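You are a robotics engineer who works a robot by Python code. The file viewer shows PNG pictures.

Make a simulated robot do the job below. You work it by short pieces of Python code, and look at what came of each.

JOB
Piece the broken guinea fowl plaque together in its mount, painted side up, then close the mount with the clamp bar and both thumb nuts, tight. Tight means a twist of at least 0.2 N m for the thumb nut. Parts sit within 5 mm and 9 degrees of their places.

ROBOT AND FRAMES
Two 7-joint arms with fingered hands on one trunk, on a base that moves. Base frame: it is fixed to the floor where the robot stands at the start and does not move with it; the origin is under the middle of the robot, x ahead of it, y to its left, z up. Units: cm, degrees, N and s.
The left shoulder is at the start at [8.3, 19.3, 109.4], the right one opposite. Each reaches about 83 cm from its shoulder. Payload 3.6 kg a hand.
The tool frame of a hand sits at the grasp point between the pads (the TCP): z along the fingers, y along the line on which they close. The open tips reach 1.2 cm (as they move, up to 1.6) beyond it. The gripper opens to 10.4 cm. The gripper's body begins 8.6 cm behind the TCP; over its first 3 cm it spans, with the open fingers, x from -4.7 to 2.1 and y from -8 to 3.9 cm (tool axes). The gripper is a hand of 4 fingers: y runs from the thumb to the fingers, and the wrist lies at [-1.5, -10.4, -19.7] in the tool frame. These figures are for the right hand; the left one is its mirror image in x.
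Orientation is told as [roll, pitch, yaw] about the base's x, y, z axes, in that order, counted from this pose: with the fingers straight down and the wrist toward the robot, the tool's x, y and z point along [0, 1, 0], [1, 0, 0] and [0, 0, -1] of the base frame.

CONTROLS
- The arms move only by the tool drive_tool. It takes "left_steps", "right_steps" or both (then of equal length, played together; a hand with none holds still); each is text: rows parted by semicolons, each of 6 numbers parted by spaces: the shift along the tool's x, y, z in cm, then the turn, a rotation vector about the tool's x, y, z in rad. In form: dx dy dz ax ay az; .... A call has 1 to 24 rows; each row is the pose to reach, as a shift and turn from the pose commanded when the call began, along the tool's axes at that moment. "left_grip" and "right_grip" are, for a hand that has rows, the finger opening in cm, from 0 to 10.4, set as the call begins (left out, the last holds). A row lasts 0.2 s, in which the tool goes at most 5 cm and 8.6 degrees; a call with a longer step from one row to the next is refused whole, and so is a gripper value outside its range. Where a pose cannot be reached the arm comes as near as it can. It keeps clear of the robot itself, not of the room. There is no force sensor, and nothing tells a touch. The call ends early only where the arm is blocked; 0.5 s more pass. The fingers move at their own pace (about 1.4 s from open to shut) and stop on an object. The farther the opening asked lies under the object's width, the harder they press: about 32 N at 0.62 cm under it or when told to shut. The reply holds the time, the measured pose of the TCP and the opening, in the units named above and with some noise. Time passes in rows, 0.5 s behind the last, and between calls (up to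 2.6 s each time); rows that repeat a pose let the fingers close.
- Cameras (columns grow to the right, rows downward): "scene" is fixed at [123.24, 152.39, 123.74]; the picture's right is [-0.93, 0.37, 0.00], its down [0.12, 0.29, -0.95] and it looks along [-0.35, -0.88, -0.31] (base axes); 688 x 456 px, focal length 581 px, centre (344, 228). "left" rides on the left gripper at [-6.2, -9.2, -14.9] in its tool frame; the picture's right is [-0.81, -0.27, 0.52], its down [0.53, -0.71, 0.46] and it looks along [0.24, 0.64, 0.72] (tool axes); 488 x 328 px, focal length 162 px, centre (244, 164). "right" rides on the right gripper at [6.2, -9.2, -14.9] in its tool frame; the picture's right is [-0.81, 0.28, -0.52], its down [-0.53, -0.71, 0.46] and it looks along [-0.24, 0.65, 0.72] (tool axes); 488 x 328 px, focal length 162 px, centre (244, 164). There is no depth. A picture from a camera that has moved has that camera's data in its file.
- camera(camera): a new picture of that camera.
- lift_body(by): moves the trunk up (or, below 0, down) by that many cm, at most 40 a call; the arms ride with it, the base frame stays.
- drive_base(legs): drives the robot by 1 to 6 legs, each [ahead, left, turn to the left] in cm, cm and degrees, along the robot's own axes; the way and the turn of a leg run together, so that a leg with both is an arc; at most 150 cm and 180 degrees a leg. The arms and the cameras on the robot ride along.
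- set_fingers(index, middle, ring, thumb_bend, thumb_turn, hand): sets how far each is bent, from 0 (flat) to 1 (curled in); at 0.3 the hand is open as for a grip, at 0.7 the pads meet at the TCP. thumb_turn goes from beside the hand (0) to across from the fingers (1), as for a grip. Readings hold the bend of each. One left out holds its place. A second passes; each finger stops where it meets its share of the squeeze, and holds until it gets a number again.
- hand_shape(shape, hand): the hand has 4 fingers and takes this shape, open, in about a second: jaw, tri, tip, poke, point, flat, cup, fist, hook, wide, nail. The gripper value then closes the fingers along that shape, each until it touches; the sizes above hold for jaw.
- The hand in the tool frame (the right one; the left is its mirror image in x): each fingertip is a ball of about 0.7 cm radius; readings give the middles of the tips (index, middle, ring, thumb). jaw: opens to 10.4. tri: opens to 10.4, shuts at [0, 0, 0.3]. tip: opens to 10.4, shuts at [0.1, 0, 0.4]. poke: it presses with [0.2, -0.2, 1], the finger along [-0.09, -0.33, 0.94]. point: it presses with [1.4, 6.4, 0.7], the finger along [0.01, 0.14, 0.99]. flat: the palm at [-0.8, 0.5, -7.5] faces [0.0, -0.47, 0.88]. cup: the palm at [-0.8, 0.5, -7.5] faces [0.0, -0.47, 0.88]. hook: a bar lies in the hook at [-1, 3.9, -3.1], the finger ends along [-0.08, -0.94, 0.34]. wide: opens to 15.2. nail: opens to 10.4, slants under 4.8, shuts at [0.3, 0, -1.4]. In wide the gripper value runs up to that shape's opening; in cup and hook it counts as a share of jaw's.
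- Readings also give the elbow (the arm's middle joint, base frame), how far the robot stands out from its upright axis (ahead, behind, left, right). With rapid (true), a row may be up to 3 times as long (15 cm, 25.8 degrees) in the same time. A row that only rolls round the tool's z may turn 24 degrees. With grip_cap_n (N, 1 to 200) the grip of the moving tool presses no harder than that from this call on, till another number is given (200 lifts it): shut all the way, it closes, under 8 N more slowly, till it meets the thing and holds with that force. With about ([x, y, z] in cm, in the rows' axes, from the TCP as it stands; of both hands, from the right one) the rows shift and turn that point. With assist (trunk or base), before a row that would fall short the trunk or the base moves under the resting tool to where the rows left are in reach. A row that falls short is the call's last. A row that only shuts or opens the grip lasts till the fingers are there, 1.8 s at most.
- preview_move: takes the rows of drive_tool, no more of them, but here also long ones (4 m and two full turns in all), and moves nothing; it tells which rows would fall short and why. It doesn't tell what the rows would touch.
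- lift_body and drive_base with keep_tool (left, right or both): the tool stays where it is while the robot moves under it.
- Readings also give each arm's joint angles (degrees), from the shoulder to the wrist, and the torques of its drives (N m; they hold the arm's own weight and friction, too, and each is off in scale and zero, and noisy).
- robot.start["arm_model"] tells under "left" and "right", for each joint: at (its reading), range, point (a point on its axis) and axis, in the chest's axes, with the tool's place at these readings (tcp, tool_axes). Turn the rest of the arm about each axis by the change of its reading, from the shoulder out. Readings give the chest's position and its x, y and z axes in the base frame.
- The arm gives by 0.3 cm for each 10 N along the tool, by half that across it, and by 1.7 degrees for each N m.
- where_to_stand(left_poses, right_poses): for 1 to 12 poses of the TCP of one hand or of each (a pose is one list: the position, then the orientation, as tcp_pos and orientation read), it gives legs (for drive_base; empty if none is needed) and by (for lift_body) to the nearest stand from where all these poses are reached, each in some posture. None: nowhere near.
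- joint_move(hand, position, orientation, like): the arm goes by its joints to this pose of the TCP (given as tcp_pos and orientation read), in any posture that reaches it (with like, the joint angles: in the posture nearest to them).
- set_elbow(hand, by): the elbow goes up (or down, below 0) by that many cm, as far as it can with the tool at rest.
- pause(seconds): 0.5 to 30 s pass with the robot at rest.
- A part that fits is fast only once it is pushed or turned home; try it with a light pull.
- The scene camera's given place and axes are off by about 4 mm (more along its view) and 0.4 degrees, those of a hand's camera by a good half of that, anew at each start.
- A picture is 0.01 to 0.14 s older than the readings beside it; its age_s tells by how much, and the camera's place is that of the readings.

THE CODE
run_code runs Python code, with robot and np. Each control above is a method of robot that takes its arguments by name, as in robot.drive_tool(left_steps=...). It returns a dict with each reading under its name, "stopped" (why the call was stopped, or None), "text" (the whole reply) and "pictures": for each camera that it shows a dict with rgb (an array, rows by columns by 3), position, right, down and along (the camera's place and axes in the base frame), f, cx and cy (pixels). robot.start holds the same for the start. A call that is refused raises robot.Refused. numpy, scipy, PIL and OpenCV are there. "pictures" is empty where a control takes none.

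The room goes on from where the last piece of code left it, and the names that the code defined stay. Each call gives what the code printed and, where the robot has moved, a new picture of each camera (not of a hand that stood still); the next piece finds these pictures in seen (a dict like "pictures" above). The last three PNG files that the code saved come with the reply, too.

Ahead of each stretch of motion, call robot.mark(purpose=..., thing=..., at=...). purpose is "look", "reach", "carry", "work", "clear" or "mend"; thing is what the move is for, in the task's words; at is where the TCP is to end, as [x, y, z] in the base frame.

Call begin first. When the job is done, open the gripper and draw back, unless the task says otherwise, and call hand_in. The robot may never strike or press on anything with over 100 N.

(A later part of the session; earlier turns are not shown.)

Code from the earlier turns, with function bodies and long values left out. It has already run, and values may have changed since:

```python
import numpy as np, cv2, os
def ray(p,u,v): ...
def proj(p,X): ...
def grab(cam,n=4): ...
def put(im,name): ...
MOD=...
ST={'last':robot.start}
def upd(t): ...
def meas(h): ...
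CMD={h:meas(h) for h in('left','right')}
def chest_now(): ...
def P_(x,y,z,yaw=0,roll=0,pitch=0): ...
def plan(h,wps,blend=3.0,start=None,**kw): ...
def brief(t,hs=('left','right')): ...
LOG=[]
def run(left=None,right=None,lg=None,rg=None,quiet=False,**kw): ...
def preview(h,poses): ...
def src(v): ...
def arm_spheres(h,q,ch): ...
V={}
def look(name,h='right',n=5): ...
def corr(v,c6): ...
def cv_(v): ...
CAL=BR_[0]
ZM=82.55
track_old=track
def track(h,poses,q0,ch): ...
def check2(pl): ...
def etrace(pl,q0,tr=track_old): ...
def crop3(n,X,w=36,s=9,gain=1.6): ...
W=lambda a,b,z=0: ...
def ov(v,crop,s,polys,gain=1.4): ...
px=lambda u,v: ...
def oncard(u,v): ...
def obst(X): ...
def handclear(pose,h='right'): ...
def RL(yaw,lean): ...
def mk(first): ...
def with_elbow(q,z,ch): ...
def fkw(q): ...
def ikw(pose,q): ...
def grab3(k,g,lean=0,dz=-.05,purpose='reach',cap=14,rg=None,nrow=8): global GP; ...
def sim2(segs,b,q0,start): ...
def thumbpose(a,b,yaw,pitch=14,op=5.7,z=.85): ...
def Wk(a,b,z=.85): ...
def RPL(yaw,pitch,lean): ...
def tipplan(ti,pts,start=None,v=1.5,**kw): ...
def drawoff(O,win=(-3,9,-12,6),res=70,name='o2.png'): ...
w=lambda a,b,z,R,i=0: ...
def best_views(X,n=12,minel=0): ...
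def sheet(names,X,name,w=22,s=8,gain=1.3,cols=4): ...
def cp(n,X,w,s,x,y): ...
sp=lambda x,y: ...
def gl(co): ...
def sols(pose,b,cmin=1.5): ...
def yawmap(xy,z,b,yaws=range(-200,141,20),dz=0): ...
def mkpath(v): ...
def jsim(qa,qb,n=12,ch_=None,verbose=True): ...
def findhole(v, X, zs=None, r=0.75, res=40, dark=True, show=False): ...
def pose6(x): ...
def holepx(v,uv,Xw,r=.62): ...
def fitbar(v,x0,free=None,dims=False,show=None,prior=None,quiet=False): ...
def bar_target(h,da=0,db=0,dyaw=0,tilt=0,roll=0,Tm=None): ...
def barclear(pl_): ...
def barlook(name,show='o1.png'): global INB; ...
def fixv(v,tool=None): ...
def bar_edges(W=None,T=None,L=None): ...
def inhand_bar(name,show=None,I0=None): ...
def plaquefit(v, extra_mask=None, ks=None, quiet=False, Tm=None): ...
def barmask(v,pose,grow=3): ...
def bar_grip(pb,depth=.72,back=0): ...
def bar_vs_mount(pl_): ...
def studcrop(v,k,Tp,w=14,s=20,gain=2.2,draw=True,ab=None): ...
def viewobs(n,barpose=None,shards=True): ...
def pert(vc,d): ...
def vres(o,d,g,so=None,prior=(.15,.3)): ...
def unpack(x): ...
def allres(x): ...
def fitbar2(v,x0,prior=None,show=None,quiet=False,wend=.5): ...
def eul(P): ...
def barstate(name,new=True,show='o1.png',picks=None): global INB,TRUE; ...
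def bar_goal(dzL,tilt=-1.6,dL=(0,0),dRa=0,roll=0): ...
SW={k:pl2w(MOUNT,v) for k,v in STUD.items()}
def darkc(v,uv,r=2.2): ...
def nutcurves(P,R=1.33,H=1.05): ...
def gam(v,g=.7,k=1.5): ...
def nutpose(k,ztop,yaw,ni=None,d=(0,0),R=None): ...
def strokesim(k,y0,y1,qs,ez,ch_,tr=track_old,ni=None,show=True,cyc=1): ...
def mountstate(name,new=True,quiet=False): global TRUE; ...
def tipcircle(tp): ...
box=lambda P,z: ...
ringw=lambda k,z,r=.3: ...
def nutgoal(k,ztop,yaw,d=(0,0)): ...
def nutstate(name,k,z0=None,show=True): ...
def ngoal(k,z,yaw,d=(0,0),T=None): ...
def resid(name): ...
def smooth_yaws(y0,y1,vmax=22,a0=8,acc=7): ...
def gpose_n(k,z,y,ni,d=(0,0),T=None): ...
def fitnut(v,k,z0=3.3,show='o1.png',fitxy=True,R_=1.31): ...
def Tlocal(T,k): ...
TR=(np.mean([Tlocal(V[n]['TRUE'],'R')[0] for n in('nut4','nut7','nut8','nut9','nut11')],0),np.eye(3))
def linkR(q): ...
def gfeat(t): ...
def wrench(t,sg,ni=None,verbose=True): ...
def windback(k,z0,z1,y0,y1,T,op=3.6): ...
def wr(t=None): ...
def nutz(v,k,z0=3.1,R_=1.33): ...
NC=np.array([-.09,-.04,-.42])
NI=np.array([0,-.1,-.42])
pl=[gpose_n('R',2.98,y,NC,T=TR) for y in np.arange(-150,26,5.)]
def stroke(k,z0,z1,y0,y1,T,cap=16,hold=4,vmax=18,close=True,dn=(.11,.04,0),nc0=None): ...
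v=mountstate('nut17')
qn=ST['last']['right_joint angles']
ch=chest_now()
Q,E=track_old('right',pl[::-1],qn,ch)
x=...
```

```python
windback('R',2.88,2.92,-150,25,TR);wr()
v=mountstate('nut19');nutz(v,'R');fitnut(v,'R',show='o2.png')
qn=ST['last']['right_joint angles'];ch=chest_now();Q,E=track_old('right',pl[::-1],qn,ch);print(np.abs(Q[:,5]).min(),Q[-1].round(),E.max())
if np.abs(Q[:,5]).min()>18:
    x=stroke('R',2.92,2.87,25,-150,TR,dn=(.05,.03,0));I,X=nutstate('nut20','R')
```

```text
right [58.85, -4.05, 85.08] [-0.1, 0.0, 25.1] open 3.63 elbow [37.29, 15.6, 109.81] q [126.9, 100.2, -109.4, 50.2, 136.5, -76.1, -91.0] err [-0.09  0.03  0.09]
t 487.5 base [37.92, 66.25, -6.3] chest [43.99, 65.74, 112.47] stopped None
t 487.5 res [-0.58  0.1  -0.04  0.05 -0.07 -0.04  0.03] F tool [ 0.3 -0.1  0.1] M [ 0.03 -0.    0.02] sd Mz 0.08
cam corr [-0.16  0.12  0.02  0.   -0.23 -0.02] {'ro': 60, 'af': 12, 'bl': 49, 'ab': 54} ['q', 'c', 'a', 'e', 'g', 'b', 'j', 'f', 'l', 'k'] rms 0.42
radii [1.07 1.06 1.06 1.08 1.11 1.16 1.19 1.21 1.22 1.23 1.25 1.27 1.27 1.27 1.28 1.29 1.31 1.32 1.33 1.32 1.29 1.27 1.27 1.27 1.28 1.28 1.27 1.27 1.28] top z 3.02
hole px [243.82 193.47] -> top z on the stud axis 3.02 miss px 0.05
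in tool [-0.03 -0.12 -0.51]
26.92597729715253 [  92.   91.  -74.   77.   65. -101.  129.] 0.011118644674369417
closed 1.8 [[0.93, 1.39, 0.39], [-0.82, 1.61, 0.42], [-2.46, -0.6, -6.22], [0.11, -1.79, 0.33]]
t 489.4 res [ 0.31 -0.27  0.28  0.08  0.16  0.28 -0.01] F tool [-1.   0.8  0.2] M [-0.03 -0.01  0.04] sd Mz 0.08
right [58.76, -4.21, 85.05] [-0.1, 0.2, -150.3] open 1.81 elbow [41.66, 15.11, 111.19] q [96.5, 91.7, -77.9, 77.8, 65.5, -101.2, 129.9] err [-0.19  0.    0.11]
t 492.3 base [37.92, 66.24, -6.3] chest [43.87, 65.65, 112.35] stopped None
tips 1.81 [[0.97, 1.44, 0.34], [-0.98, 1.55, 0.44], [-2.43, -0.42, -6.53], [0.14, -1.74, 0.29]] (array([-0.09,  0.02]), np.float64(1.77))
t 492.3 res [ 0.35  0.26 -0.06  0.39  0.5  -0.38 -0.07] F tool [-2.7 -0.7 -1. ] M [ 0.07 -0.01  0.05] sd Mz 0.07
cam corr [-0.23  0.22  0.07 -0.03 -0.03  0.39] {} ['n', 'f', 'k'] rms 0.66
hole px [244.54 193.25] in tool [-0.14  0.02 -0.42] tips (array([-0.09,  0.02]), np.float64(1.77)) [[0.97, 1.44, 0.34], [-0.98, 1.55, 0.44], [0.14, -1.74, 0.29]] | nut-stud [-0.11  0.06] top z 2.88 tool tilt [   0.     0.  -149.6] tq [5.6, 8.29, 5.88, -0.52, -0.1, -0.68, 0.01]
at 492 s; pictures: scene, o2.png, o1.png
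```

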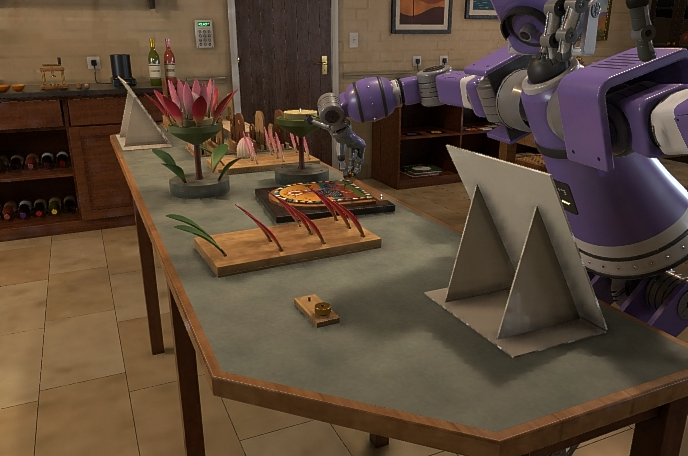

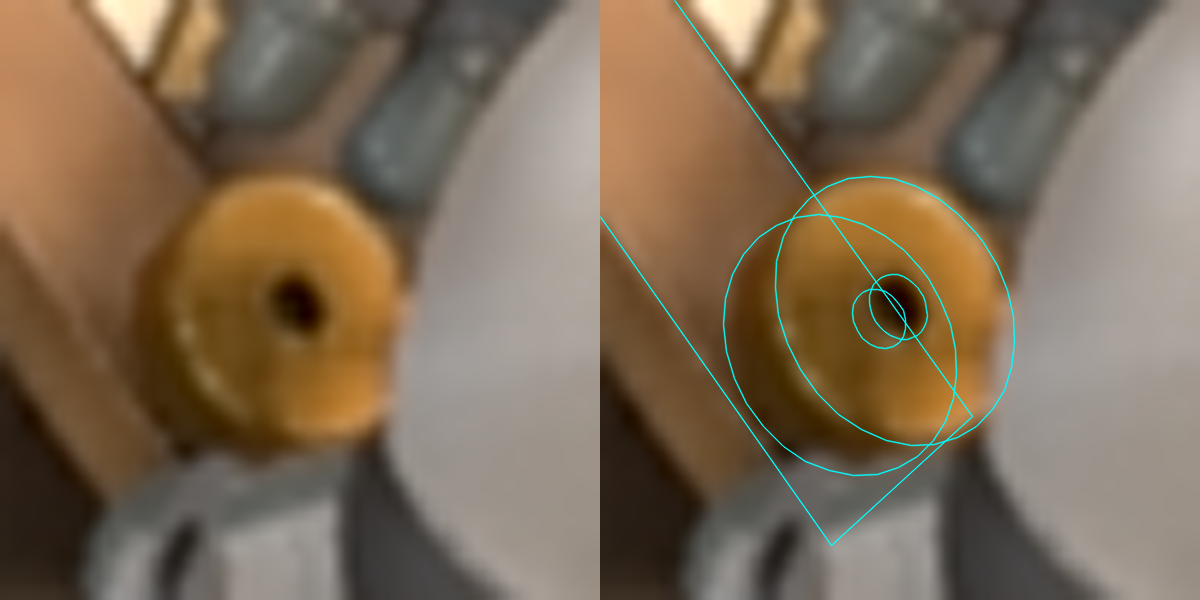

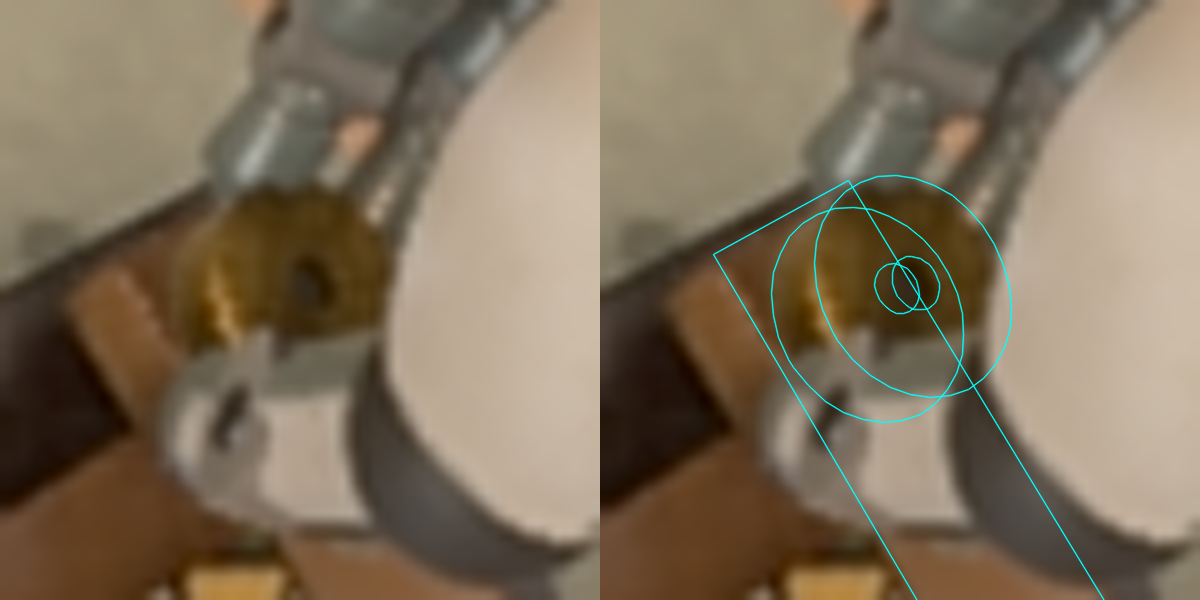

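```python
windback('R',2.88,2.9,-150,25,TR);wr()
v=mountstate('nut21');nutz(v,'R');fitnut(v,'R',show='o2.png')
qn=ST['last']['right_joint angles'];ch=chest_now();Q,E=track_old('right',pl[::-1],qn,ch);print(np.abs(Q[:,5]).min(),Q[-1].round(),E.max())
s=grab('scene',16);V['s_n21']=s;us=proj(corr(s,CAL['scene']),np.r_[SW['R'],ZM+3]).round().astype(int)
put(np.hstack([ov(gam(corr(V[n],CAL['scene'])),(us[0]-14,us[1]-10,us[0]+14,us[1]+14),22,[],1) for n in('s_n11','s_n21')]),'o3.png')
if np.abs(Q[:,5]).min()>18:
    x=stroke('R',2.9,2.85,25,-150,TR,dn=(.03,.02,0));I,X=nutstate('nut22','R')
```

```text
right [58.81, -4.01, 85.08] [0.1, -0.3, 25.0] open 3.49 elbow [37.41, 15.52, 110.4] q [125.1, 99.9, -108.3, 49.6, 137.8, -76.3, -91.5] err [-0.13  0.07  0.11]
t 496.4 base [37.92, 66.25, -6.3] chest [43.86, 65.7, 112.32] stopped None
t 496.4 res [-0.55 -0.04 -0.32 -0.35 -0.01 -0.09  0.02] F tool [ 0.3 -0.6  0.4] M [-0.08  0.02  0.02] sd Mz 0.08
cam corr [-0.16  0.05  0.06  0.1  -0.35 -0.03] {'ro': 48, 'af': 6, 'bl': 48, 'ab': 54} ['a', 'e', 'g', 'b', 'j', 'f', 'l', 'k'] rms 0.44
radii [1.21 1.19 1.18 1.19 1.19 1.2  1.2  1.21 1.22 1.22 1.22 1.23 1.24 1.25 1.26 1.27 1.27 1.27 1.27 1.26 1.23 1.21 1.22 1.23 1.24 1.26 1.26 1.26 1.26] top z 2.97
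hole px [243.05 193.75] -> top z on the stud axis 2.95 miss px 0.18
in tool [ 0.03 -0.12 -0.41]
25.70307308770548 [  89.   91.  -70.   77.   65. -101.  129.] 0.0066761546410832205
closed 1.77 [[0.93, 1.36, 0.41], [-0.89, 1.43, 0.38], [-2.47, -0.75, -6.19], [0.0, -1.89, 0.34]]
t 498.3 res [-0.19  0.77 -0.08 -0.34 -0.24  0.13 -0.01] F tool [-0.4 -1.1 -0.1] M [ 0.02 -0.01  0.03] sd Mz 0.08
right [58.66, -4.02, 84.99] [0.0, -0.2, -150.0] open 1.81 elbow [41.89, 14.97, 110.92] q [93.6, 91.6, -75.7, 77.7, 65.4, -100.9, 130.0] err [-0.3   0.22  0.07]
t 501.3 base [37.92, 66.25, -6.3] chest [43.76, 65.66, 112.47] stopped None
tips 1.81 [[0.91, 1.33, 0.25], [-0.92, 1.39, 0.44], [-2.54, -0.48, -6.52], [-0.13, -1.77, 0.18]] (array([-0.05, -0.07]), np.float64(1.7))
t 501.3 res [ 1.23  0.13  0.87 -0.44 -0.74  0.5   0.16] F tool [ 3.8  0.  -1.6] M [-0.05  0.01 -0.  ] sd Mz 0.07
cam corr [-0.33  0.24  0.07 -0.38  0.03 -0.1 ] {} ['n', 'f', 'k'] rms 0.75
hole px [244.15 193.5 ] in tool [-0.11 -0.04 -0.42] tips (array([-0.05, -0.07]), np.float64(1.7)) [[0.91, 1.33, 0.25], [-0.92, 1.39, 0.44], [-0.13, -1.77, 0.18]] | nut-stud [-0.15  0.06] top z 2.86 tool tilt [   0.3   -0.2 -150.1] tq [6.49, 8.93, 6.78, -1.38, -1.35, 0.2, 0.24]
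at 501 s; pictures: scene, o2.png, o3.png, o1.png
```

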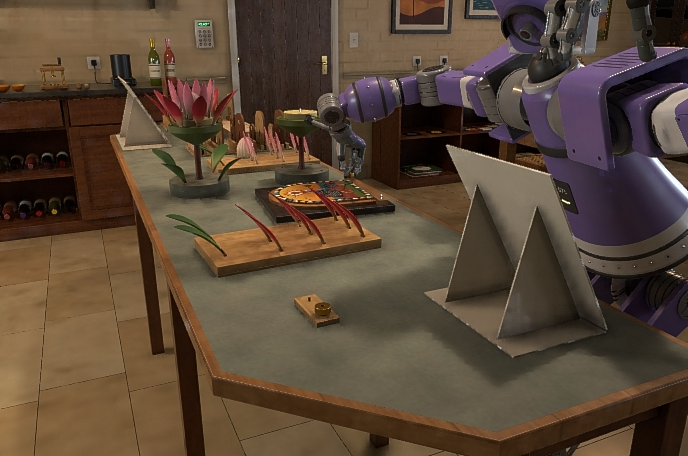

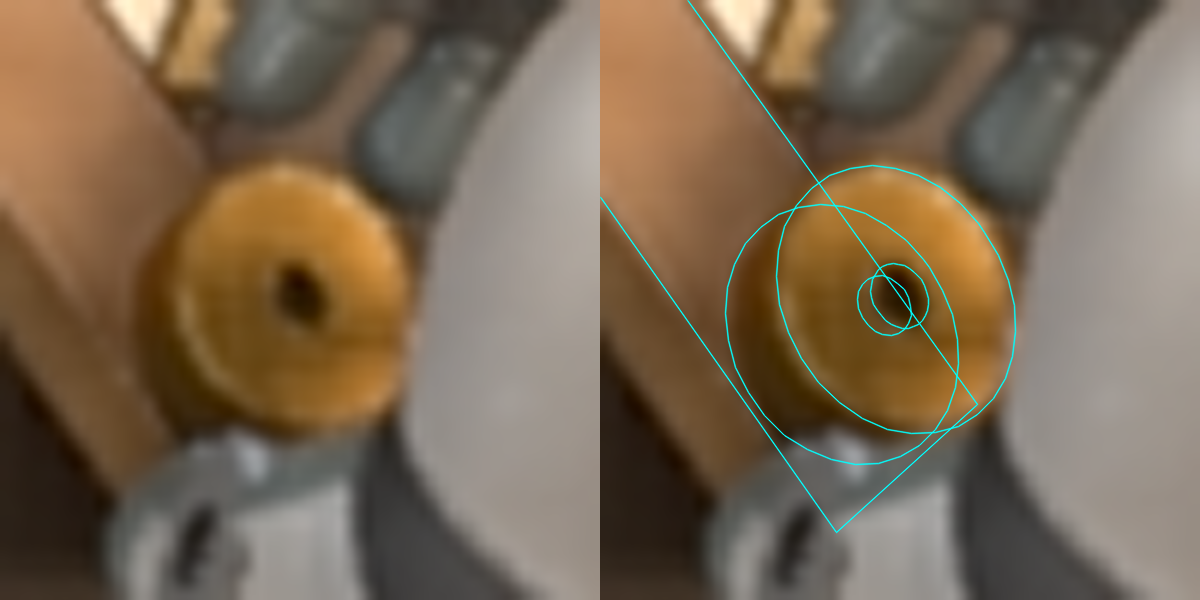

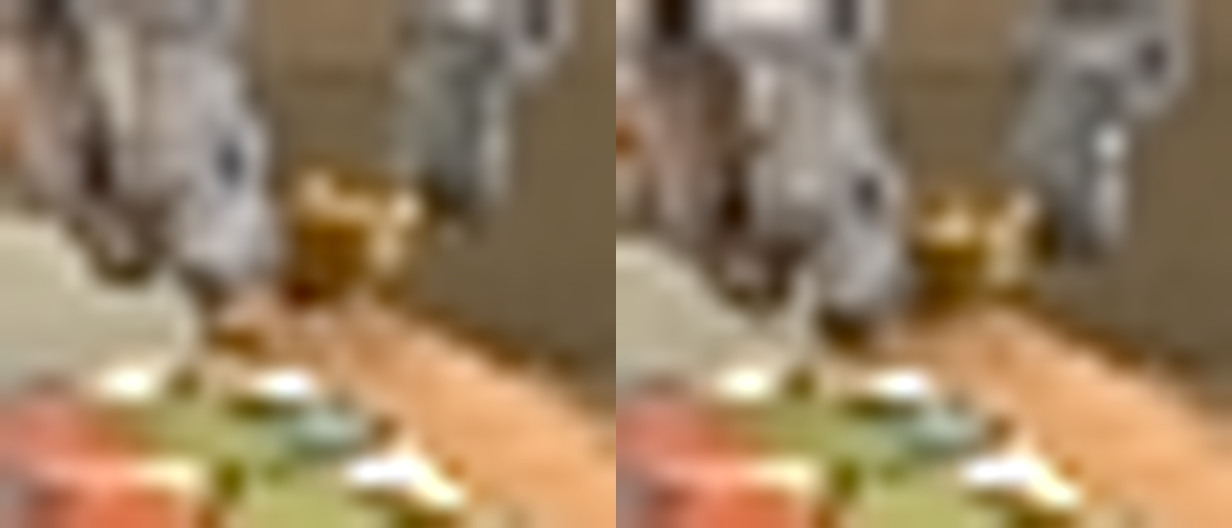

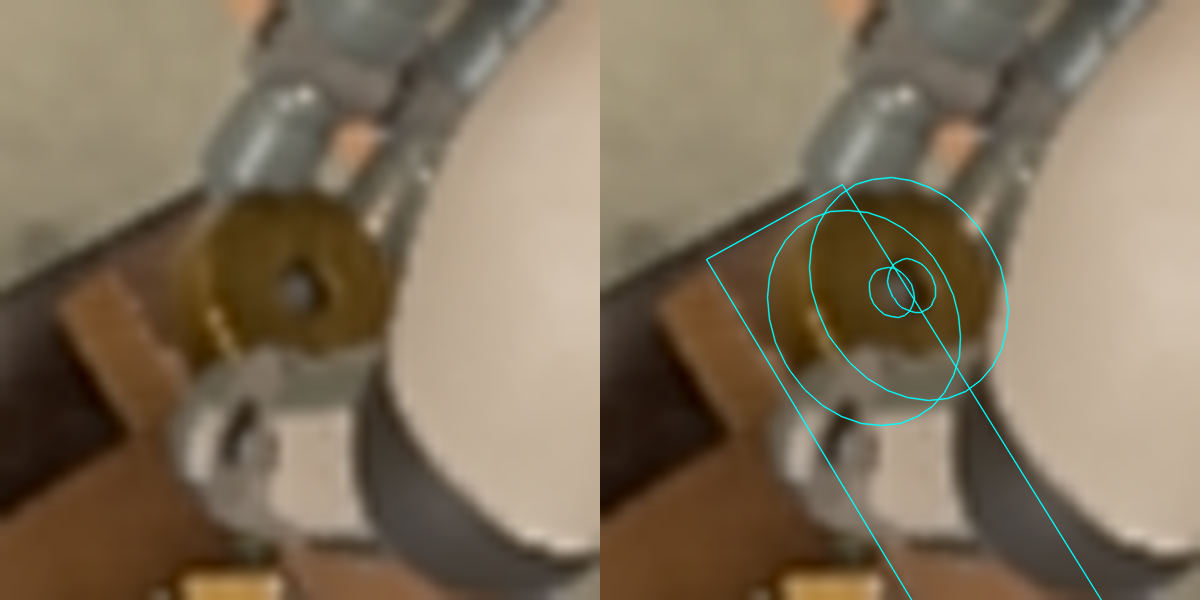

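```python
import inspect
print(CMD)
print(TR, NC, NI)
print(brief(ST['last']) if 'brief' in globals() else '')
```

```text
{'left': (array([ 76.25, 104.83, 122.06]), array([[ 0.11,  0.99,  0.01],
       [ 0.99, -0.11,  0.  ],
       [ 0.  ,  0.01, -1.  ]])), 'right': (array([58.96, -4.24, 84.92]), array([[ 0.5 , -0.87,  0.  ],
       [-0.87, -0.5 ,  0.  ],
       [ 0.  ,  0.  , -1.  ]]))}
(array([-0.2 ,  0.14,  0.06]), array([[1., 0., 0.],
       [0., 1., 0.],
       [0., 0., 1.]])) [-0.09 -0.04 -0.42] [ 0.   -0.1  -0.42]
left [76.21, 104.94, 122.05] [0.1, -0.3, -6.0] open 10.35 elbow [53.47, 114.83, 116.81] q [14.0, 95.2, 80.1, 102.7, 98.6, -113.6, 19.7] err [-0.04  0.11 -0.01]
right [58.66, -4.02, 84.99] [0.0, -0.2, -150.0] open 1.81 elbow [41.89, 14.97, 110.92] q [93.6, 91.6, -75.7, 77.7, 65.4, -100.9, 130.0] err [-0.3   0.22  0.07]
t 501.3 base [37.92, 66.25, -6.3] chest [43.76, 65.66, 112.47] stopped None
None
at 501 s; pictures: none, as the robot has not moved
```

```python
robot.mark(purpose='work',thing='thumb nut (right)',at=[58.7,-4.0,85.0])
t=windback('R',2.87,2.88,-150,25,TR)
v=mountstate('nR7');nutz(v,'R')
ch=chest_now()
qn=np.array(ST['last']['right_joint angles'] if 'right_joint angles' in ST['last'] else ST['last']['right_joints'])
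pl=[gpose_n('R',2.87,y,NC,T=TR) for y in np.arange(-150,26,5.)]
Q,E=track_old('right',pl[::-1],qn,ch);print(np.abs(Q[:,5]).min(),E.max())
print(Tlocal(TRUE,'R')[0])
```

```text
right [58.86, -3.99, 85.13] [-0.1, 0.0, 25.3] open 3.77 elbow [37.33, 15.64, 110.38] q [124.8, 100.0, -108.1, 49.9, 137.5, -76.1, -91.5] err [-0.08  0.09  0.18]
t 505.2 base [37.92, 66.25, -6.3] chest [43.81, 65.65, 112.32] stopped None
cam corr [-0.18  0.08  0.07 -0.06 -0.29  0.09] {'ro': 54, 'af': 13, 'bl': 49, 'ab': 54} ['q', 'c', 'a', 'e', 'g', 'b', 'j', 'f', 'l', 'k'] rms 0.44
radii [1.17 1.15 1.15 1.15 1.16 1.16 1.17 1.19 1.2  1.2  1.19 1.19 1.19 1.2  1.23 1.25 1.25 1.24 1.23 1.22 1.22 1.22 1.22 1.22 1.23 1.24 1.25 1.26 1.27] top z 2.92
25.229175630266585 0.0070586412669359075
[-0.11  0.09  0.13]
at 505 s; pictures: scene, right
```

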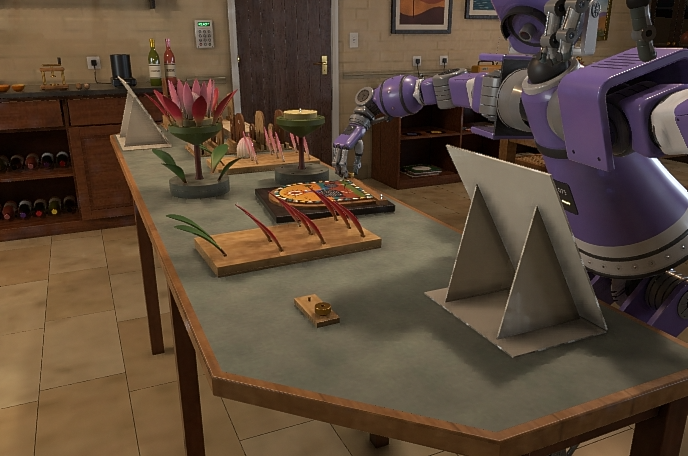

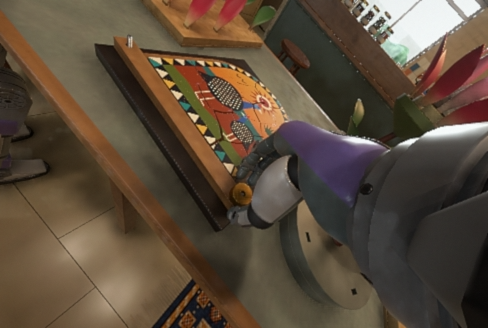

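```python
x=stroke('R',2.88,2.85,25,-150,TR,dn=(.04,.02,0),cap=16)
```

```text
closed 1.94 [[0.93, 1.65, 0.42], [-0.91, 1.49, 0.32], [-2.51, -0.71, -6.19], [0.0, -1.8, 0.34]]
t 507.1 res [-0.21  0.13 -0.27 -0.16 -0.12 -0.06  0.  ] F tool [ 0.2 -0.5  0.4] M [-0.01  0.01 -0.  ] sd Mz 0.08
right [58.82, -4.23, 84.9] [0.3, -0.1, -149.4] open 1.61 elbow [41.96, 15.14, 111.17] q [90.3, 91.9, -72.6, 78.2, 65.3, -100.4, 129.8] err [-0.13 -0.   -0.02]
t 510.2 base [37.92, 66.25, -6.3] chest [43.98, 65.64, 112.57] stopped None
tips 1.61 [[0.96, 1.34, 0.28], [-0.91, 1.49, 0.32], [-2.47, -0.42, -6.62], [-0.56, -1.78, 0.15]] (array([-0.09, -0.08]), np.float64(1.77))
t 510.2 res [ 0.73 -1.08  0.28 -0.46  0.07  0.44  0.27] F tool [ 2.5 -1.   1.4] M [ 0.03 -0.08  0.33] sd Mz 0.07
at 510 s; pictures: scene, right
```

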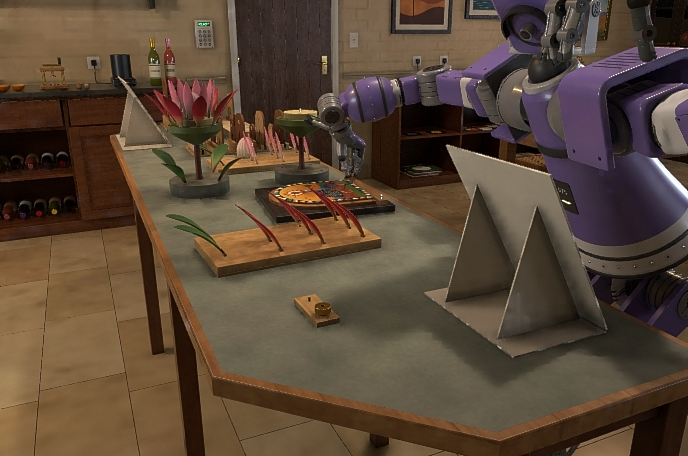

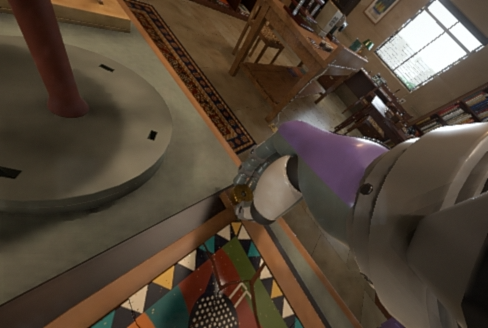

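```python
c=robot.camera(camera='right');print([k for k in c.keys()]);print(c['text'][:600])
```

```text
['stopped', 'text', 'taken', 'pictures']
taken
at 510 s; pictures: none, as the robot has not moved
```

```python
for i in range(2):
    t=upd(robot.pause(seconds=0.5));LOG.append(t);wr();print(t['right_orientation'] if 'right_orientation' in t else '',t['right_joint torques'])
print(MOD['right']['rng'])
```

```text
t 510.7 res [ 0.36  0.61  0.33 -0.63 -0.41  0.39  0.35] F tool [3.1 0.5 0.4] M [0.02 0.02 0.28] sd Mz 0.07
[0.2, 0.0, -149.3] [5.58, 10.28, 6.27, -1.59, -1.02, 0.09, 0.43]
t 511.2 res [ 0.43  0.53  0.46 -0.75 -0.43  0.35  0.35] F tool [ 3.1  0.4 -0. ] M [ 0.02 -0.01  0.29] sd Mz 0.07
[0.2, 0.0, -149.3] [5.66, 10.19, 6.4, -1.71, -1.04, 0.05, 0.43]
[[ -66.  170.]
 [ -23.  147.]
 [-147.  147.]
 [   2.  144.]
 [-164.  164.]
 [-115.  115.]
 [-172.  172.]]
at 511 s; pictures: scene
```

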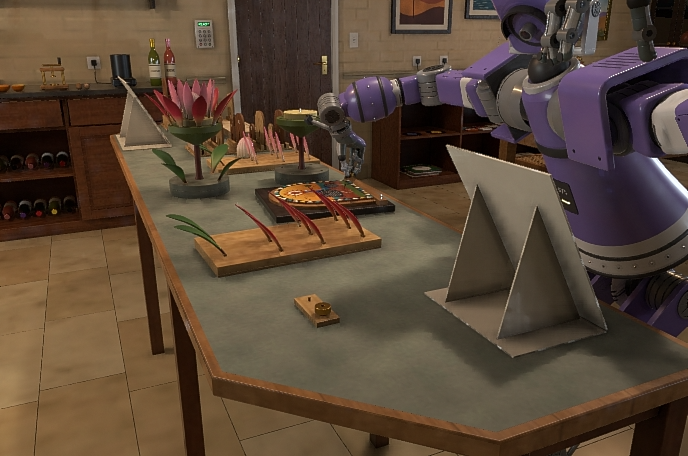

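```python
ch=chest_now();qn=np.array(ST['last']['right_joint angles'])
nc=NC+np.array([.04,.02,0])
pl=[gpose_n('R',2.87,y,nc,T=TR) for y in [-150,-150,-153,-157,-160,-162]]
Q,E=track_old('right',pl,qn,ch);print(Q[-1].round(),E.max())
S=arm_spheres('right',Q[-1],ch)[0];print({n_:round(float((d-S[:,3]).min()),1) for n_,d in obst(S[:,:3]).items()})
if E.max()<.1:
    t=run(right=pl,rg=0,grip_cap_n=24);print(t['right_opening'],t['right_fingertips']);wr()
```

```text
[  91.   87.  -71.   69.   68. -106.  136.] 0.00981832995506215
{'table': 5.7, 'mount': 2.1, 'A': 1.8, 'B': 17.5, 'petals': 27.5, 'card': 17.1}
right [57.99, -4.34, 85.01] [0.3, -0.6, -162.2] open 0.46 elbow [43.29, 14.94, 110.01] q [90.7, 88.3, -71.1, 70.3, 67.5, -105.8, 136.3] err [-0.95 -0.11  0.07]
t 512.8 base [37.91, 66.25, -6.3] chest [43.82, 65.62, 112.49] stopped None
0.46 [[0.6, 0.78, 0.3], [-0.58, 0.61, 0.27], [-2.47, -0.42, -6.62], [1.38, 0.55, -0.44]]
t 512.8 res [ 3.84 -5.61  3.43  2.11  0.68  2.36  0.07] F tool [  4.8 -11.8  -1.1] M [-0.02 -0.03  0.06] sd Mz 0.07
at 513 s; pictures: scene, right
```

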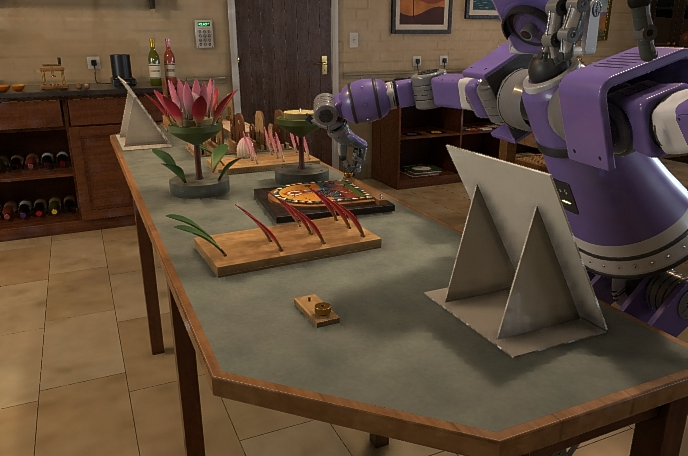

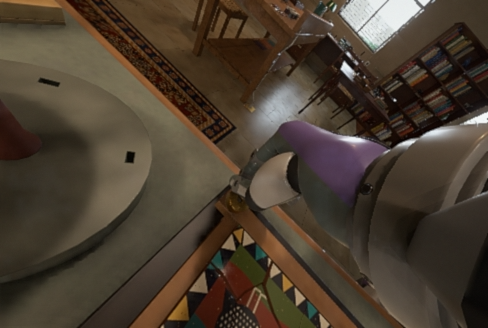

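```python
v=fixv(look('slipR',n=12))
from PIL import Image
im=gam(v,.7,1.3)
put(ov(im,(193,145,293,245),8,[],1),'o1.png')
print(ST['last']['text'])
```

```text
time: 512.8
left_tcp_pos: [76.21, 104.94, 122.11]
left_orientation: [0.1, -0.3, -6.0]
left_opening: 10.35
left_shape: jaw
left_bend: [0.3, 0.3, 0.3, 0.3, 0.97]
left_fingertips: [[-0.64, 5.79, 0.3], [1.02, 5.88, 0.42], [2.78, 5.99, 0.03], [0.01, -5.93, 0.24]]
left_joint angles: [14.1, 95.2, 80.1, 102.6, 98.6, -113.6, 19.6]
left_joint torques: [3.27, 9.99, 2.47, -0.41, -0.12, 0.64, -0.13]
left_elbow: [53.42, 115.09, 116.92]
right_tcp_pos: [57.99, -4.34, 85.01]
right_orientation: [0.3, -0.6, -162.2]
right_opening: 0.46
right_shape: tri
right_bend: [0.7, 0.7, 1.0, 0.74, 0.96]
right_fingertips: [[0.6, 0.78, 0.3], [-0.58, 0.61, 0.27], [-2.47, -0.42, -6.62], [1.38, 0.55, -0.44]]
right_joint angles: [90.7, 88.3, -71.1, 70.3, 67.5, -105.8, 136.3]
right_joint torques: [9.6, 4.12, 8.99, 1.25, 0.12, 2.0, 0.15]
right_elbow: [43.29, 14.94, 110.01]
right joints allow a turn about the tool's z of: [40.0, -110.0]
trunk travel left (down, up): [-34.7, 18.9]
robot x, y, heading: [37.91, 66.25, -6.3]
stands out: [43.0, 27.5, 56.0, 71.6]
chest position: [43.82, 65.62, 112.49]
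chest axes: [[0.8445, -0.0968, -0.5267], [0.1139, 0.9935, 0.0001], [0.5232, -0.0601, 0.8501]]
at 513 s; pictures: o1.png
```

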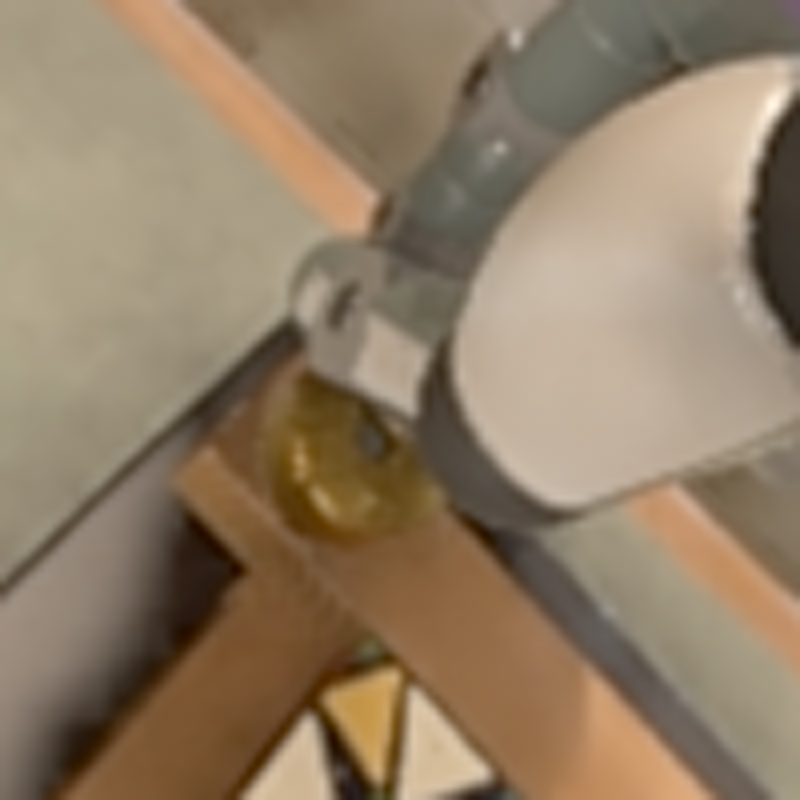

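```python
p,R=CMD['right'];m=meas('right')[0]-TR[0]*np.array([1,1,0])*0
d=np.r_[(np.array(ST['last']['right_tcp_pos'])-p-np.array([-.2,.1,0]))[:2],0];print(d)
robot.mark(purpose='clear',thing='thumb nut (right)',at=list((p+d+[0,0,3]).round(1)))
pl=[(p+d*.9+[0,0,.15],R),(p+d*1.2+[0,0,1.2],R),(p+d*1.2+[0,0,3],R)]
t=run(right=pl);wr();print(t['right_fingertips'])
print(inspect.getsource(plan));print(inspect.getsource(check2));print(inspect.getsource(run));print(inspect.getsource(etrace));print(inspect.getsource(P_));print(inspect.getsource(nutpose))
```

```text
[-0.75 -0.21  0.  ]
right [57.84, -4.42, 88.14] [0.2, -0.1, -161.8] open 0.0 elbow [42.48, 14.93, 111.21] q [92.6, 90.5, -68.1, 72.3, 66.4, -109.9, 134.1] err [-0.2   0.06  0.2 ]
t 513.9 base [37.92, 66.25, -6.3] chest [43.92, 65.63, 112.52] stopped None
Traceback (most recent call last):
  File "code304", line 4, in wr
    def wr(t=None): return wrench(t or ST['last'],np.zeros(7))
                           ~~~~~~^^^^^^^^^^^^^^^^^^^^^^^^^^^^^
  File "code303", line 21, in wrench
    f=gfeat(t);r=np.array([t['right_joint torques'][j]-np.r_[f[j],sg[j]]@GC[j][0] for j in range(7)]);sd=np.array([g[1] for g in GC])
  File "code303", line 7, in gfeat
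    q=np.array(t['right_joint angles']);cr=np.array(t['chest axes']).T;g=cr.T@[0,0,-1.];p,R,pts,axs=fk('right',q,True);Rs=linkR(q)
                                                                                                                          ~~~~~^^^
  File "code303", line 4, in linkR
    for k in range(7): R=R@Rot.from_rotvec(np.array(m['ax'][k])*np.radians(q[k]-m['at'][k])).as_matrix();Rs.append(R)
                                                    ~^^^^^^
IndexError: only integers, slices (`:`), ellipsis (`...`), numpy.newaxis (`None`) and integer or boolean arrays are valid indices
at 514 s; pictures: scene, right
```

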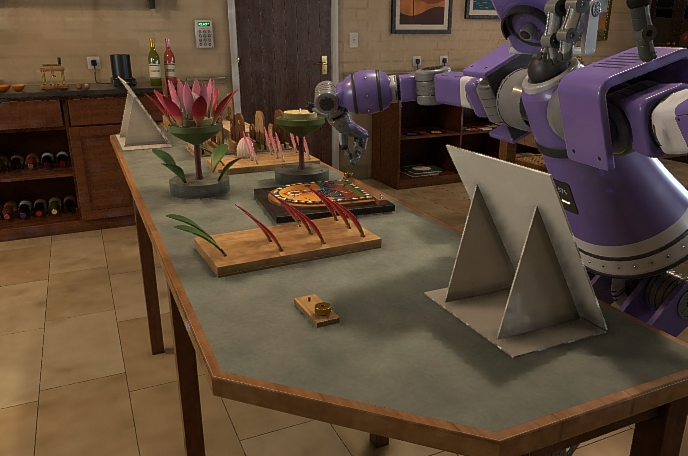

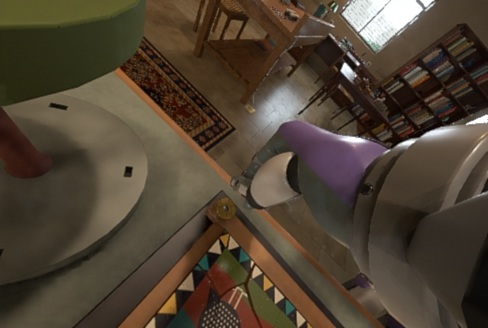

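```python
m=MOD['right'];wr()
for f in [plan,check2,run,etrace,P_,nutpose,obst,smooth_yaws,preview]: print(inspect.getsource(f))
print(track_old)
```

```text
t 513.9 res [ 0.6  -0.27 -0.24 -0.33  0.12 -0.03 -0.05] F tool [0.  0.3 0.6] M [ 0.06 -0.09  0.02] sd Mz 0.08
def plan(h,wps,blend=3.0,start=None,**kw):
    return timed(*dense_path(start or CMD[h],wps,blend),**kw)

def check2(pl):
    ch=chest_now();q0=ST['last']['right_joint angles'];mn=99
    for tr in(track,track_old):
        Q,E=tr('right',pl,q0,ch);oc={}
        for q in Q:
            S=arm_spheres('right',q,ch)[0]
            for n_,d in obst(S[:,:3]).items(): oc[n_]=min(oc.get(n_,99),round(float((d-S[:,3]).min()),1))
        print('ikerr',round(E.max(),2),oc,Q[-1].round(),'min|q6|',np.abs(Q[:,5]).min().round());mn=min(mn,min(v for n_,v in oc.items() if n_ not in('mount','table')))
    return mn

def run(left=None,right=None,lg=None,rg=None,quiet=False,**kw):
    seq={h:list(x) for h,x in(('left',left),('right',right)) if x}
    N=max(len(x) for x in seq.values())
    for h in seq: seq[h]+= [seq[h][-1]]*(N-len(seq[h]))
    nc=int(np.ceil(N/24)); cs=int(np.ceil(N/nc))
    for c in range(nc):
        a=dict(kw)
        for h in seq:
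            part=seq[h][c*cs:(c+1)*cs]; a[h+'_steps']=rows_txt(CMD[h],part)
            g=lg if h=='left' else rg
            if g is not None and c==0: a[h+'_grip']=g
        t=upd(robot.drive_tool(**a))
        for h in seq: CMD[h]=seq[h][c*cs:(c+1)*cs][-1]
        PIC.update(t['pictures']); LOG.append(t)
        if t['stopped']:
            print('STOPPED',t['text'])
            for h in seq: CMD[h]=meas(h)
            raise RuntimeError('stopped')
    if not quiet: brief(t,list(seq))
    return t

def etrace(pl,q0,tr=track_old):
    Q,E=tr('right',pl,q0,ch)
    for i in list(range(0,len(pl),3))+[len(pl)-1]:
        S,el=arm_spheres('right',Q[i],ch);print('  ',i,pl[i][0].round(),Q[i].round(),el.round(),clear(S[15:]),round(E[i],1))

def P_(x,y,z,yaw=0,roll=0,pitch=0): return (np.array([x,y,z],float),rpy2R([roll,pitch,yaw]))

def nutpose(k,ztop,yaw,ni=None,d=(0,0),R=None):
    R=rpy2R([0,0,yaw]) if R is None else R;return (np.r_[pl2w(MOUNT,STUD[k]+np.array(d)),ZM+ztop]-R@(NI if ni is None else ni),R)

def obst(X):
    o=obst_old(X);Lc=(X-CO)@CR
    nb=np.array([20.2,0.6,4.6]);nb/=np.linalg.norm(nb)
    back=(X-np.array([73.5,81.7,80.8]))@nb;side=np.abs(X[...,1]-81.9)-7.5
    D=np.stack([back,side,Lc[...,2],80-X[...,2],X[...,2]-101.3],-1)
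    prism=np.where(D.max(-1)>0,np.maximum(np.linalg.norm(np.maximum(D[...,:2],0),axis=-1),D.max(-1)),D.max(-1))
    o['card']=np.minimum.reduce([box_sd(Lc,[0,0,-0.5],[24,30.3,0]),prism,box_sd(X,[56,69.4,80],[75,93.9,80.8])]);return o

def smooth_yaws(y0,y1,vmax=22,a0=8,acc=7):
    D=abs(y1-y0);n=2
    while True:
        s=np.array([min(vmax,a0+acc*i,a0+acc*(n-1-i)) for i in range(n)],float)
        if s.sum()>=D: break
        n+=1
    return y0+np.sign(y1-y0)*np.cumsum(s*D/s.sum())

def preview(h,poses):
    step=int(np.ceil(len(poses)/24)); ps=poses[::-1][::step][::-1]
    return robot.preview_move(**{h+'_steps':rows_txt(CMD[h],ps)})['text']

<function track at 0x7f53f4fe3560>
at 514 s; pictures: none, as the robot has not moved
```

```python
ch=chest_now();qn=np.array(ST['last']['right_joint angles'])
N2=np.array([95.0,72.42,82.95])
for wps in [[P_(59,2,89.5,-120),P_(69,17,95,-40),P_(84,38,97.5,0),P_(94,57,95,3),P_(95,71.8,86.5,3)],
            [P_(59,0,89,-110),P_(66,13,93.5,-20),P_(84,38,97.5,3),P_(94,57,95,3),P_(95,71.8,86.5,3)]]:
    pl=plan('right',wps);print(len(pl));check2(pl);etrace(pl,qn)
```

```text
32
ikerr 0.01 {'table': 7.3, 'mount': 5.3, 'A': 3.7, 'B': 19.4, 'petals': 5.8, 'card': 6.2} [112.   5. -87.  86.  44. -80.  74.] min|q6| 74.0
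ikerr 0.0 {'table': 7.3, 'mount': 5.3, 'A': 3.7, 'B': 19.4, 'petals': 5.8, 'card': 5.9} [102.   4. -76.  86.  35. -86.  66.] min|q6| 66.0
   0 [58. -4. 88.] [  92.   92.  -68.   76.   66. -109.  133.] [ 42.  15. 112.] (13.8, 'A', 0) 0.0
   3 [59. -0. 89.] [  91.  101.  -70.   97.   65. -101.  126.] [ 38.  16. 114.] (17.1, 'card', 7) 0.0
   6 [60.  3. 90.] [ 91. 108. -71. 113.  61. -93. 115.] [ 34.  17. 116.] (17.1, 'card', 7) 0.0
   9 [63.  8. 92.] [ 92. 112. -69. 124.  58. -85. 102.] [ 33.  17. 117.] (17.1, 'card', 7) 0.0
   12 [66. 12. 93.] [ 94. 114. -67. 131.  59. -75.  86.] [ 32.  18. 117.] (17.1, 'card', 7) 0.0
   15 [69. 17. 95.] [ 95. 114. -64. 134.  65. -66.  67.] [ 32.  18. 117.] (17.1, 'card', 7) 0.0
   18 [76. 27. 96.] [ 95.  94. -55. 135.  67. -75.  59.] [ 41.  15. 113.] (17.1, 'card', 7) 0.0
   21 [84. 38. 97.] [100.  67. -53. 127.  65. -85.  49.] [ 54.  17. 108.] (17.0, 'mount', 4) 0.0
   24 [90. 50. 96.] [105.  42. -61. 116.  54. -92.  56.] [ 65.  25. 105.] (14.0, 'petals', 2) 0.0
   27 [94. 62. 92.] [105.  21. -69. 101.  44. -91.  61.] [ 72.  35. 104.] (9.5, 'petals', 4) 0.0
   30 [95. 70. 87.] [103.   6. -75.  89.  36. -87.  66.] [ 73.  42. 102.] (6.6, 'petals', 4) 0.0
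   31 [95. 72. 86.] [102.   4. -76.  86.  35. -86.  66.] [ 73.  44. 102.] (5.9, 'card', 1) 0.0
35
ikerr 0.01 {'table': 7.3, 'mount': 5.2, 'A': 3.5, 'B': 19.3, 'petals': 5.8, 'card': 6.2} [112.   5. -87.  86.  44. -80.  74.] min|q6| 52.0
ikerr 0.01 {'table': 7.3, 'mount': 5.2, 'A': 3.4, 'B': 19.3, 'petals': 5.8, 'card': 5.8} [100.   3. -73.  86.  33. -88.  64.] min|q6| 41.0
   0 [58. -4. 88.] [  92.   91.  -68.   75.   66. -108.  132.] [ 42.  15. 111.] (13.6, 'A', 0) 0.0
   3 [59. -2. 88.] [ 91. 100. -71.  93.  64. -99. 123.] [ 38.  16. 114.] (17.1, 'card', 7) 0.0
   6 [59. -0. 89.] [ 90. 109. -73. 107.  60. -86. 110.] [ 34.  17. 116.] (17.1, 'card', 7) 0.0
   9 [61.  3. 90.] [ 91. 115. -74. 117.  57. -74.  96.] [ 31.  18. 118.] (17.1, 'card', 7) 0.0
   12 [63.  7. 91.] [ 92. 120. -74. 123.  59. -60.  77.] [ 29.  19. 119.] (17.1, 'card', 7) 0.0
   15 [64. 10. 92.] [ 92. 123. -73. 125.  69. -47.  52.] [ 28.  20. 120.] (17.1, 'card', 7) 0.0
   18 [68. 15. 94.] [ 91. 121. -68. 126.  83. -43.  27.] [ 29.  20. 119.] (17.1, 'card', 7) 0.0
   21 [76. 26. 96.] [ 89. 100. -52. 132.  75. -61.  41.] [ 38.  16. 115.] (17.1, 'card', 7) 0.0
   24 [83. 37. 97.] [ 95.  68. -47. 127.  66. -84.  44.] [ 53.  17. 107.] (16.3, 'mount', 4) 0.0
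   27 [90. 49. 96.] [101.  41. -56. 117.  53. -93.  52.] [ 65.  25. 104.] (13.4, 'mount', 4) 0.0
   30 [94. 61. 93.] [103.  20. -65. 101.  42. -93.  58.] [ 71.  35. 103.] (8.8, 'petals', 4) 0.0
   33 [95. 70. 87.] [100.   6. -72.  89.  34. -89.  64.] [ 73.  43. 101.] (6.1, 'petals', 4) 0.0
   34 [95. 72. 86.] [100.   3. -73.  86.  33. -88.  64.] [ 73.  44. 101.] (5.8, 'card', 1) 0.0
at 514 s; pictures: none, as the robot has not moved
```

```python
for wps in [[P_(61,5,91,-140),P_(69,17,95,-110),P_(84,38,97.5,-62),P_(94,57,95,-22),P_(95,71.8,86.5,3)],
            [P_(61,5,91,-135),P_(69,17,95,-100),P_(84,38,97.5,-52),P_(94,57,95,-15),P_(95,71.8,86.5,3)]]:
    pl=plan('right',wps,v=4.9,w=8.4,v0=2.2,acc=2);print(len(pl));check2(pl);etrace(pl,qn)
```

```text
22
ikerr 11.16 {'table': 7.6, 'mount': 5.9, 'A': 5.7, 'B': 19.3, 'petals': 3.7, 'card': 8.5} [-65. 146.  85. 112.  41. -53.  82.] min|q6| 53.0
ikerr 16.97 {'table': 9.5, 'mount': 5.9, 'A': 5.7, 'B': 19.3, 'petals': 3.2, 'card': 13.7} [-65. 146.  93. 106.  47. -74.  83.] min|q6| 67.0
   0 [59. -2. 89.] [  93.   93.  -68.   81.   67. -110.  135.] [ 41.  15. 112.] (15.3, 'A', 0) 0.0
   3 [63.  8. 92.] [  78.   97.  -49.  111.   69. -114.  137.] [ 40.  15. 114.] (17.1, 'card', 7) 0.0
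   6 [70. 18. 95.] [  14.  108.   16.  124.   78. -106.  138.] [ 46.  16. 120.] (17.1, 'card', 7) 0.0
   9 [78. 29. 96.] [ -3. 129.  33. 126.  84. -91. 135.] [ 55.  22. 127.] (17.1, 'card', 7) 0.0
   12 [85. 40. 97.] [-12. 145.  45. 120.  84. -81. 125.] [ 62.  28. 129.] (17.1, 'card', 7) 0.0
   15 [91. 52. 96.] [-50. 146.  87. 110.  62. -97. 103.] [ 69.  28. 115.] (17.0, 'petals', 1) 2.2
   18 [94. 64. 91.] [-65. 146. 102. 108.  47. -89.  86.] [ 69.  28. 109.] (13.1, 'petals', 2) 12.1
   21 [95. 72. 86.] [-65. 146.  93. 106.  47. -74.  83.] [ 69.  28. 108.] (9.9, 'petals', 1) 17.0
   21 [95. 72. 86.] [-65. 146.  93. 106.  47. -74.  83.] [ 69.  28. 108.] (9.9, 'petals', 1) 17.0
23
ikerr 11.16 {'table': 7.6, 'mount': 5.7, 'A': 5.3, 'B': 19.3, 'petals': 4.0, 'card': 8.5} [-65. 146.  85. 112.  41. -53.  82.] min|q6| 53.0
ikerr 17.72 {'table': 7.6, 'mount': 5.7, 'A': 5.2, 'B': 19.3, 'petals': 2.9, 'card': 8.4} [-65. 146.  85. 112.  41. -53.  83.] min|q6| 53.0
   0 [59. -3. 89.] [  92.   93.  -68.   80.   67. -110.  135.] [ 42.  15. 112.] (14.9, 'A', 0) 0.0
   3 [62.  6. 91.] [  94.   98.  -66.  109.   66. -112.  133.] [ 39.  15. 113.] (17.1, 'card', 7) 0.0
   6 [67. 14. 94.] [  59.   94.  -25.  124.   66. -114.  127.] [ 42.  15. 114.] (17.1, 'card', 7) 0.0
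   9 [74. 24. 96.] [  6. 117.  24. 130.  77. -94. 129.] [ 49.  18. 124.] (17.1, 'card', 7) 0.0
   12 [82. 35. 97.] [ -6. 135.  38. 126.  80. -81. 122.] [ 57.  24. 129.] (17.1, 'card', 7) 0.0
   15 [89. 47. 96.] [-25. 146.  60. 116.  73. -79. 109.] [ 65.  28. 125.] (17.1, 'card', 7) 0.0
   18 [94. 60. 93.] [-49. 146.  80. 107.  61. -78.  92.] [ 69.  28. 116.] (15.2, 'petals', 1) 8.0
   21 [95. 70. 87.] [-65. 146.  95. 106.  48. -80.  84.] [ 69.  28. 108.] (10.7, 'petals', 1) 17.7
   22 [95. 72. 86.] [-65. 146.  85. 112.  41. -53.  83.] [ 69.  28. 108.] (8.1, 'petals', 1) 11.2
at 514 s; pictures: none, as the robot has not moved
```

```python
robot.mark(purpose='reach',thing='second thumb nut',at=[95.0,72.3,82.5])
wps=[P_(59,2,89.5,-120),P_(69,17,95,-40),P_(84,38,97.5,0),P_(94,57,95,3),P_(95,71.8,86.5,3)]
pl=plan('right',wps,v=4.8,w=8.3)
print(len(pl))
t=run(right=pl[:15],rg=4.3)
ch=chest_now();rest=pl[15:]
mn=check2(rest)
Q,E=track_old('right',rest,t['right_joint angles'],ch)
if mn>3.5 and E.max()<.2: t=run(right=rest)
```

```text
31
right [68.1, 16.02, 94.59] [0.2, 0.0, -46.2] open 4.21 elbow [31.35, 17.61, 116.09] q [100.7, 113.3, -68.0, 133.4, 63.6, -69.8, 68.6] err [-0.09  0.24  0.04]
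t 517.3 base [37.92, 66.25, -6.3] chest [43.93, 65.62, 112.51] stopped None
ikerr 0.02 {'table': 7.3, 'mount': 12.3, 'A': 23.0, 'B': 25.5, 'petals': 5.8, 'card': 6.2} [112.   5. -87.  87.  44. -80.  74.] min|q6| 71.0
ikerr 0.0 {'table': 7.3, 'mount': 12.3, 'A': 22.9, 'B': 25.5, 'petals': 5.8, 'card': 6.0} [105.   4. -79.  87.  38. -85.  68.] min|q6| 68.0
right [94.95, 72.0, 86.53] [-0.3, 0.1, 2.7] open 4.24 elbow [73.37, 43.9, 103.32] q [104.9, 4.0, -78.7, 86.0, 37.8, -85.2, 68.6] err [-0.05  0.2   0.03]
t 520.9 base [37.92, 66.25, -6.3] chest [43.96, 65.65, 112.55] stopped None
at 521 s; pictures: scene, right
```

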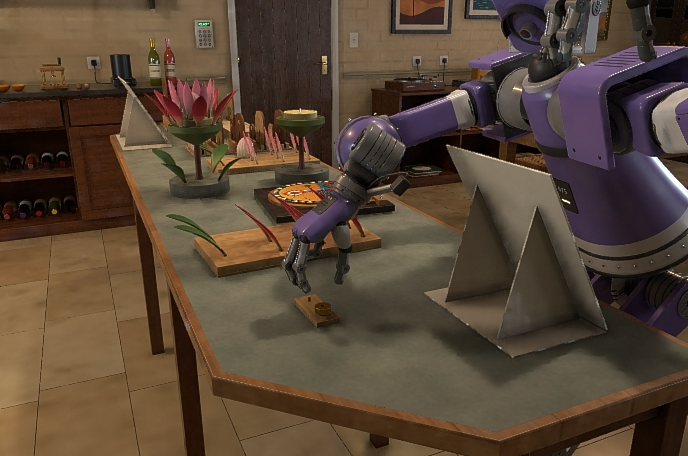

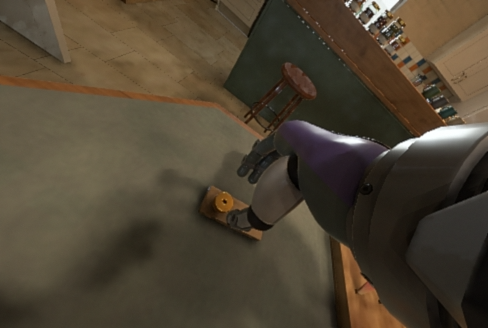

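```python
v=fixv(look('n2hover',n=12));vc=cv_(v)
g=proj(vc,N2);print('pred',g)
hh=darkc(v,g,4);print(hh)
for z in (82.85,82.95,83.05):
    o,d=ray(vc,*hh);X=o+d*(z-o[2])/d[2];print(z,X.round(2))
o,d=ray(vc,*hh);X=o+d*(82.95-o[2])/d[2]
vv=dict(vc);vv['rgb']=v['rgb'];vv['f32']=src(v)
box_=(194,172,254,232)
put(np.hstack([ov(gam(vv,.8,1.3),box_,10,c_,1) for c_ in([],nutcurves((X,np.eye(3)))[:3])]),'o1.png')
print(ST['last']['right_fingertips'],tipcircle(ST['last']['right_fingertips']))
```

```text
pred [224.3  200.17]
[224.84 201.72]
82.85 [94.9  72.23 82.85]
82.95 [94.85 72.26 82.95]
83.05 [94.8  72.29 83.05]
[[0.89, 2.82, 0.44], [-0.89, 2.76, 0.31], [-2.45, -0.73, -5.49], [-0.02, -2.95, 0.33]] (array([ 0.09, -0.01]), np.float64(2.94))
at 521 s; pictures: o1.png
```

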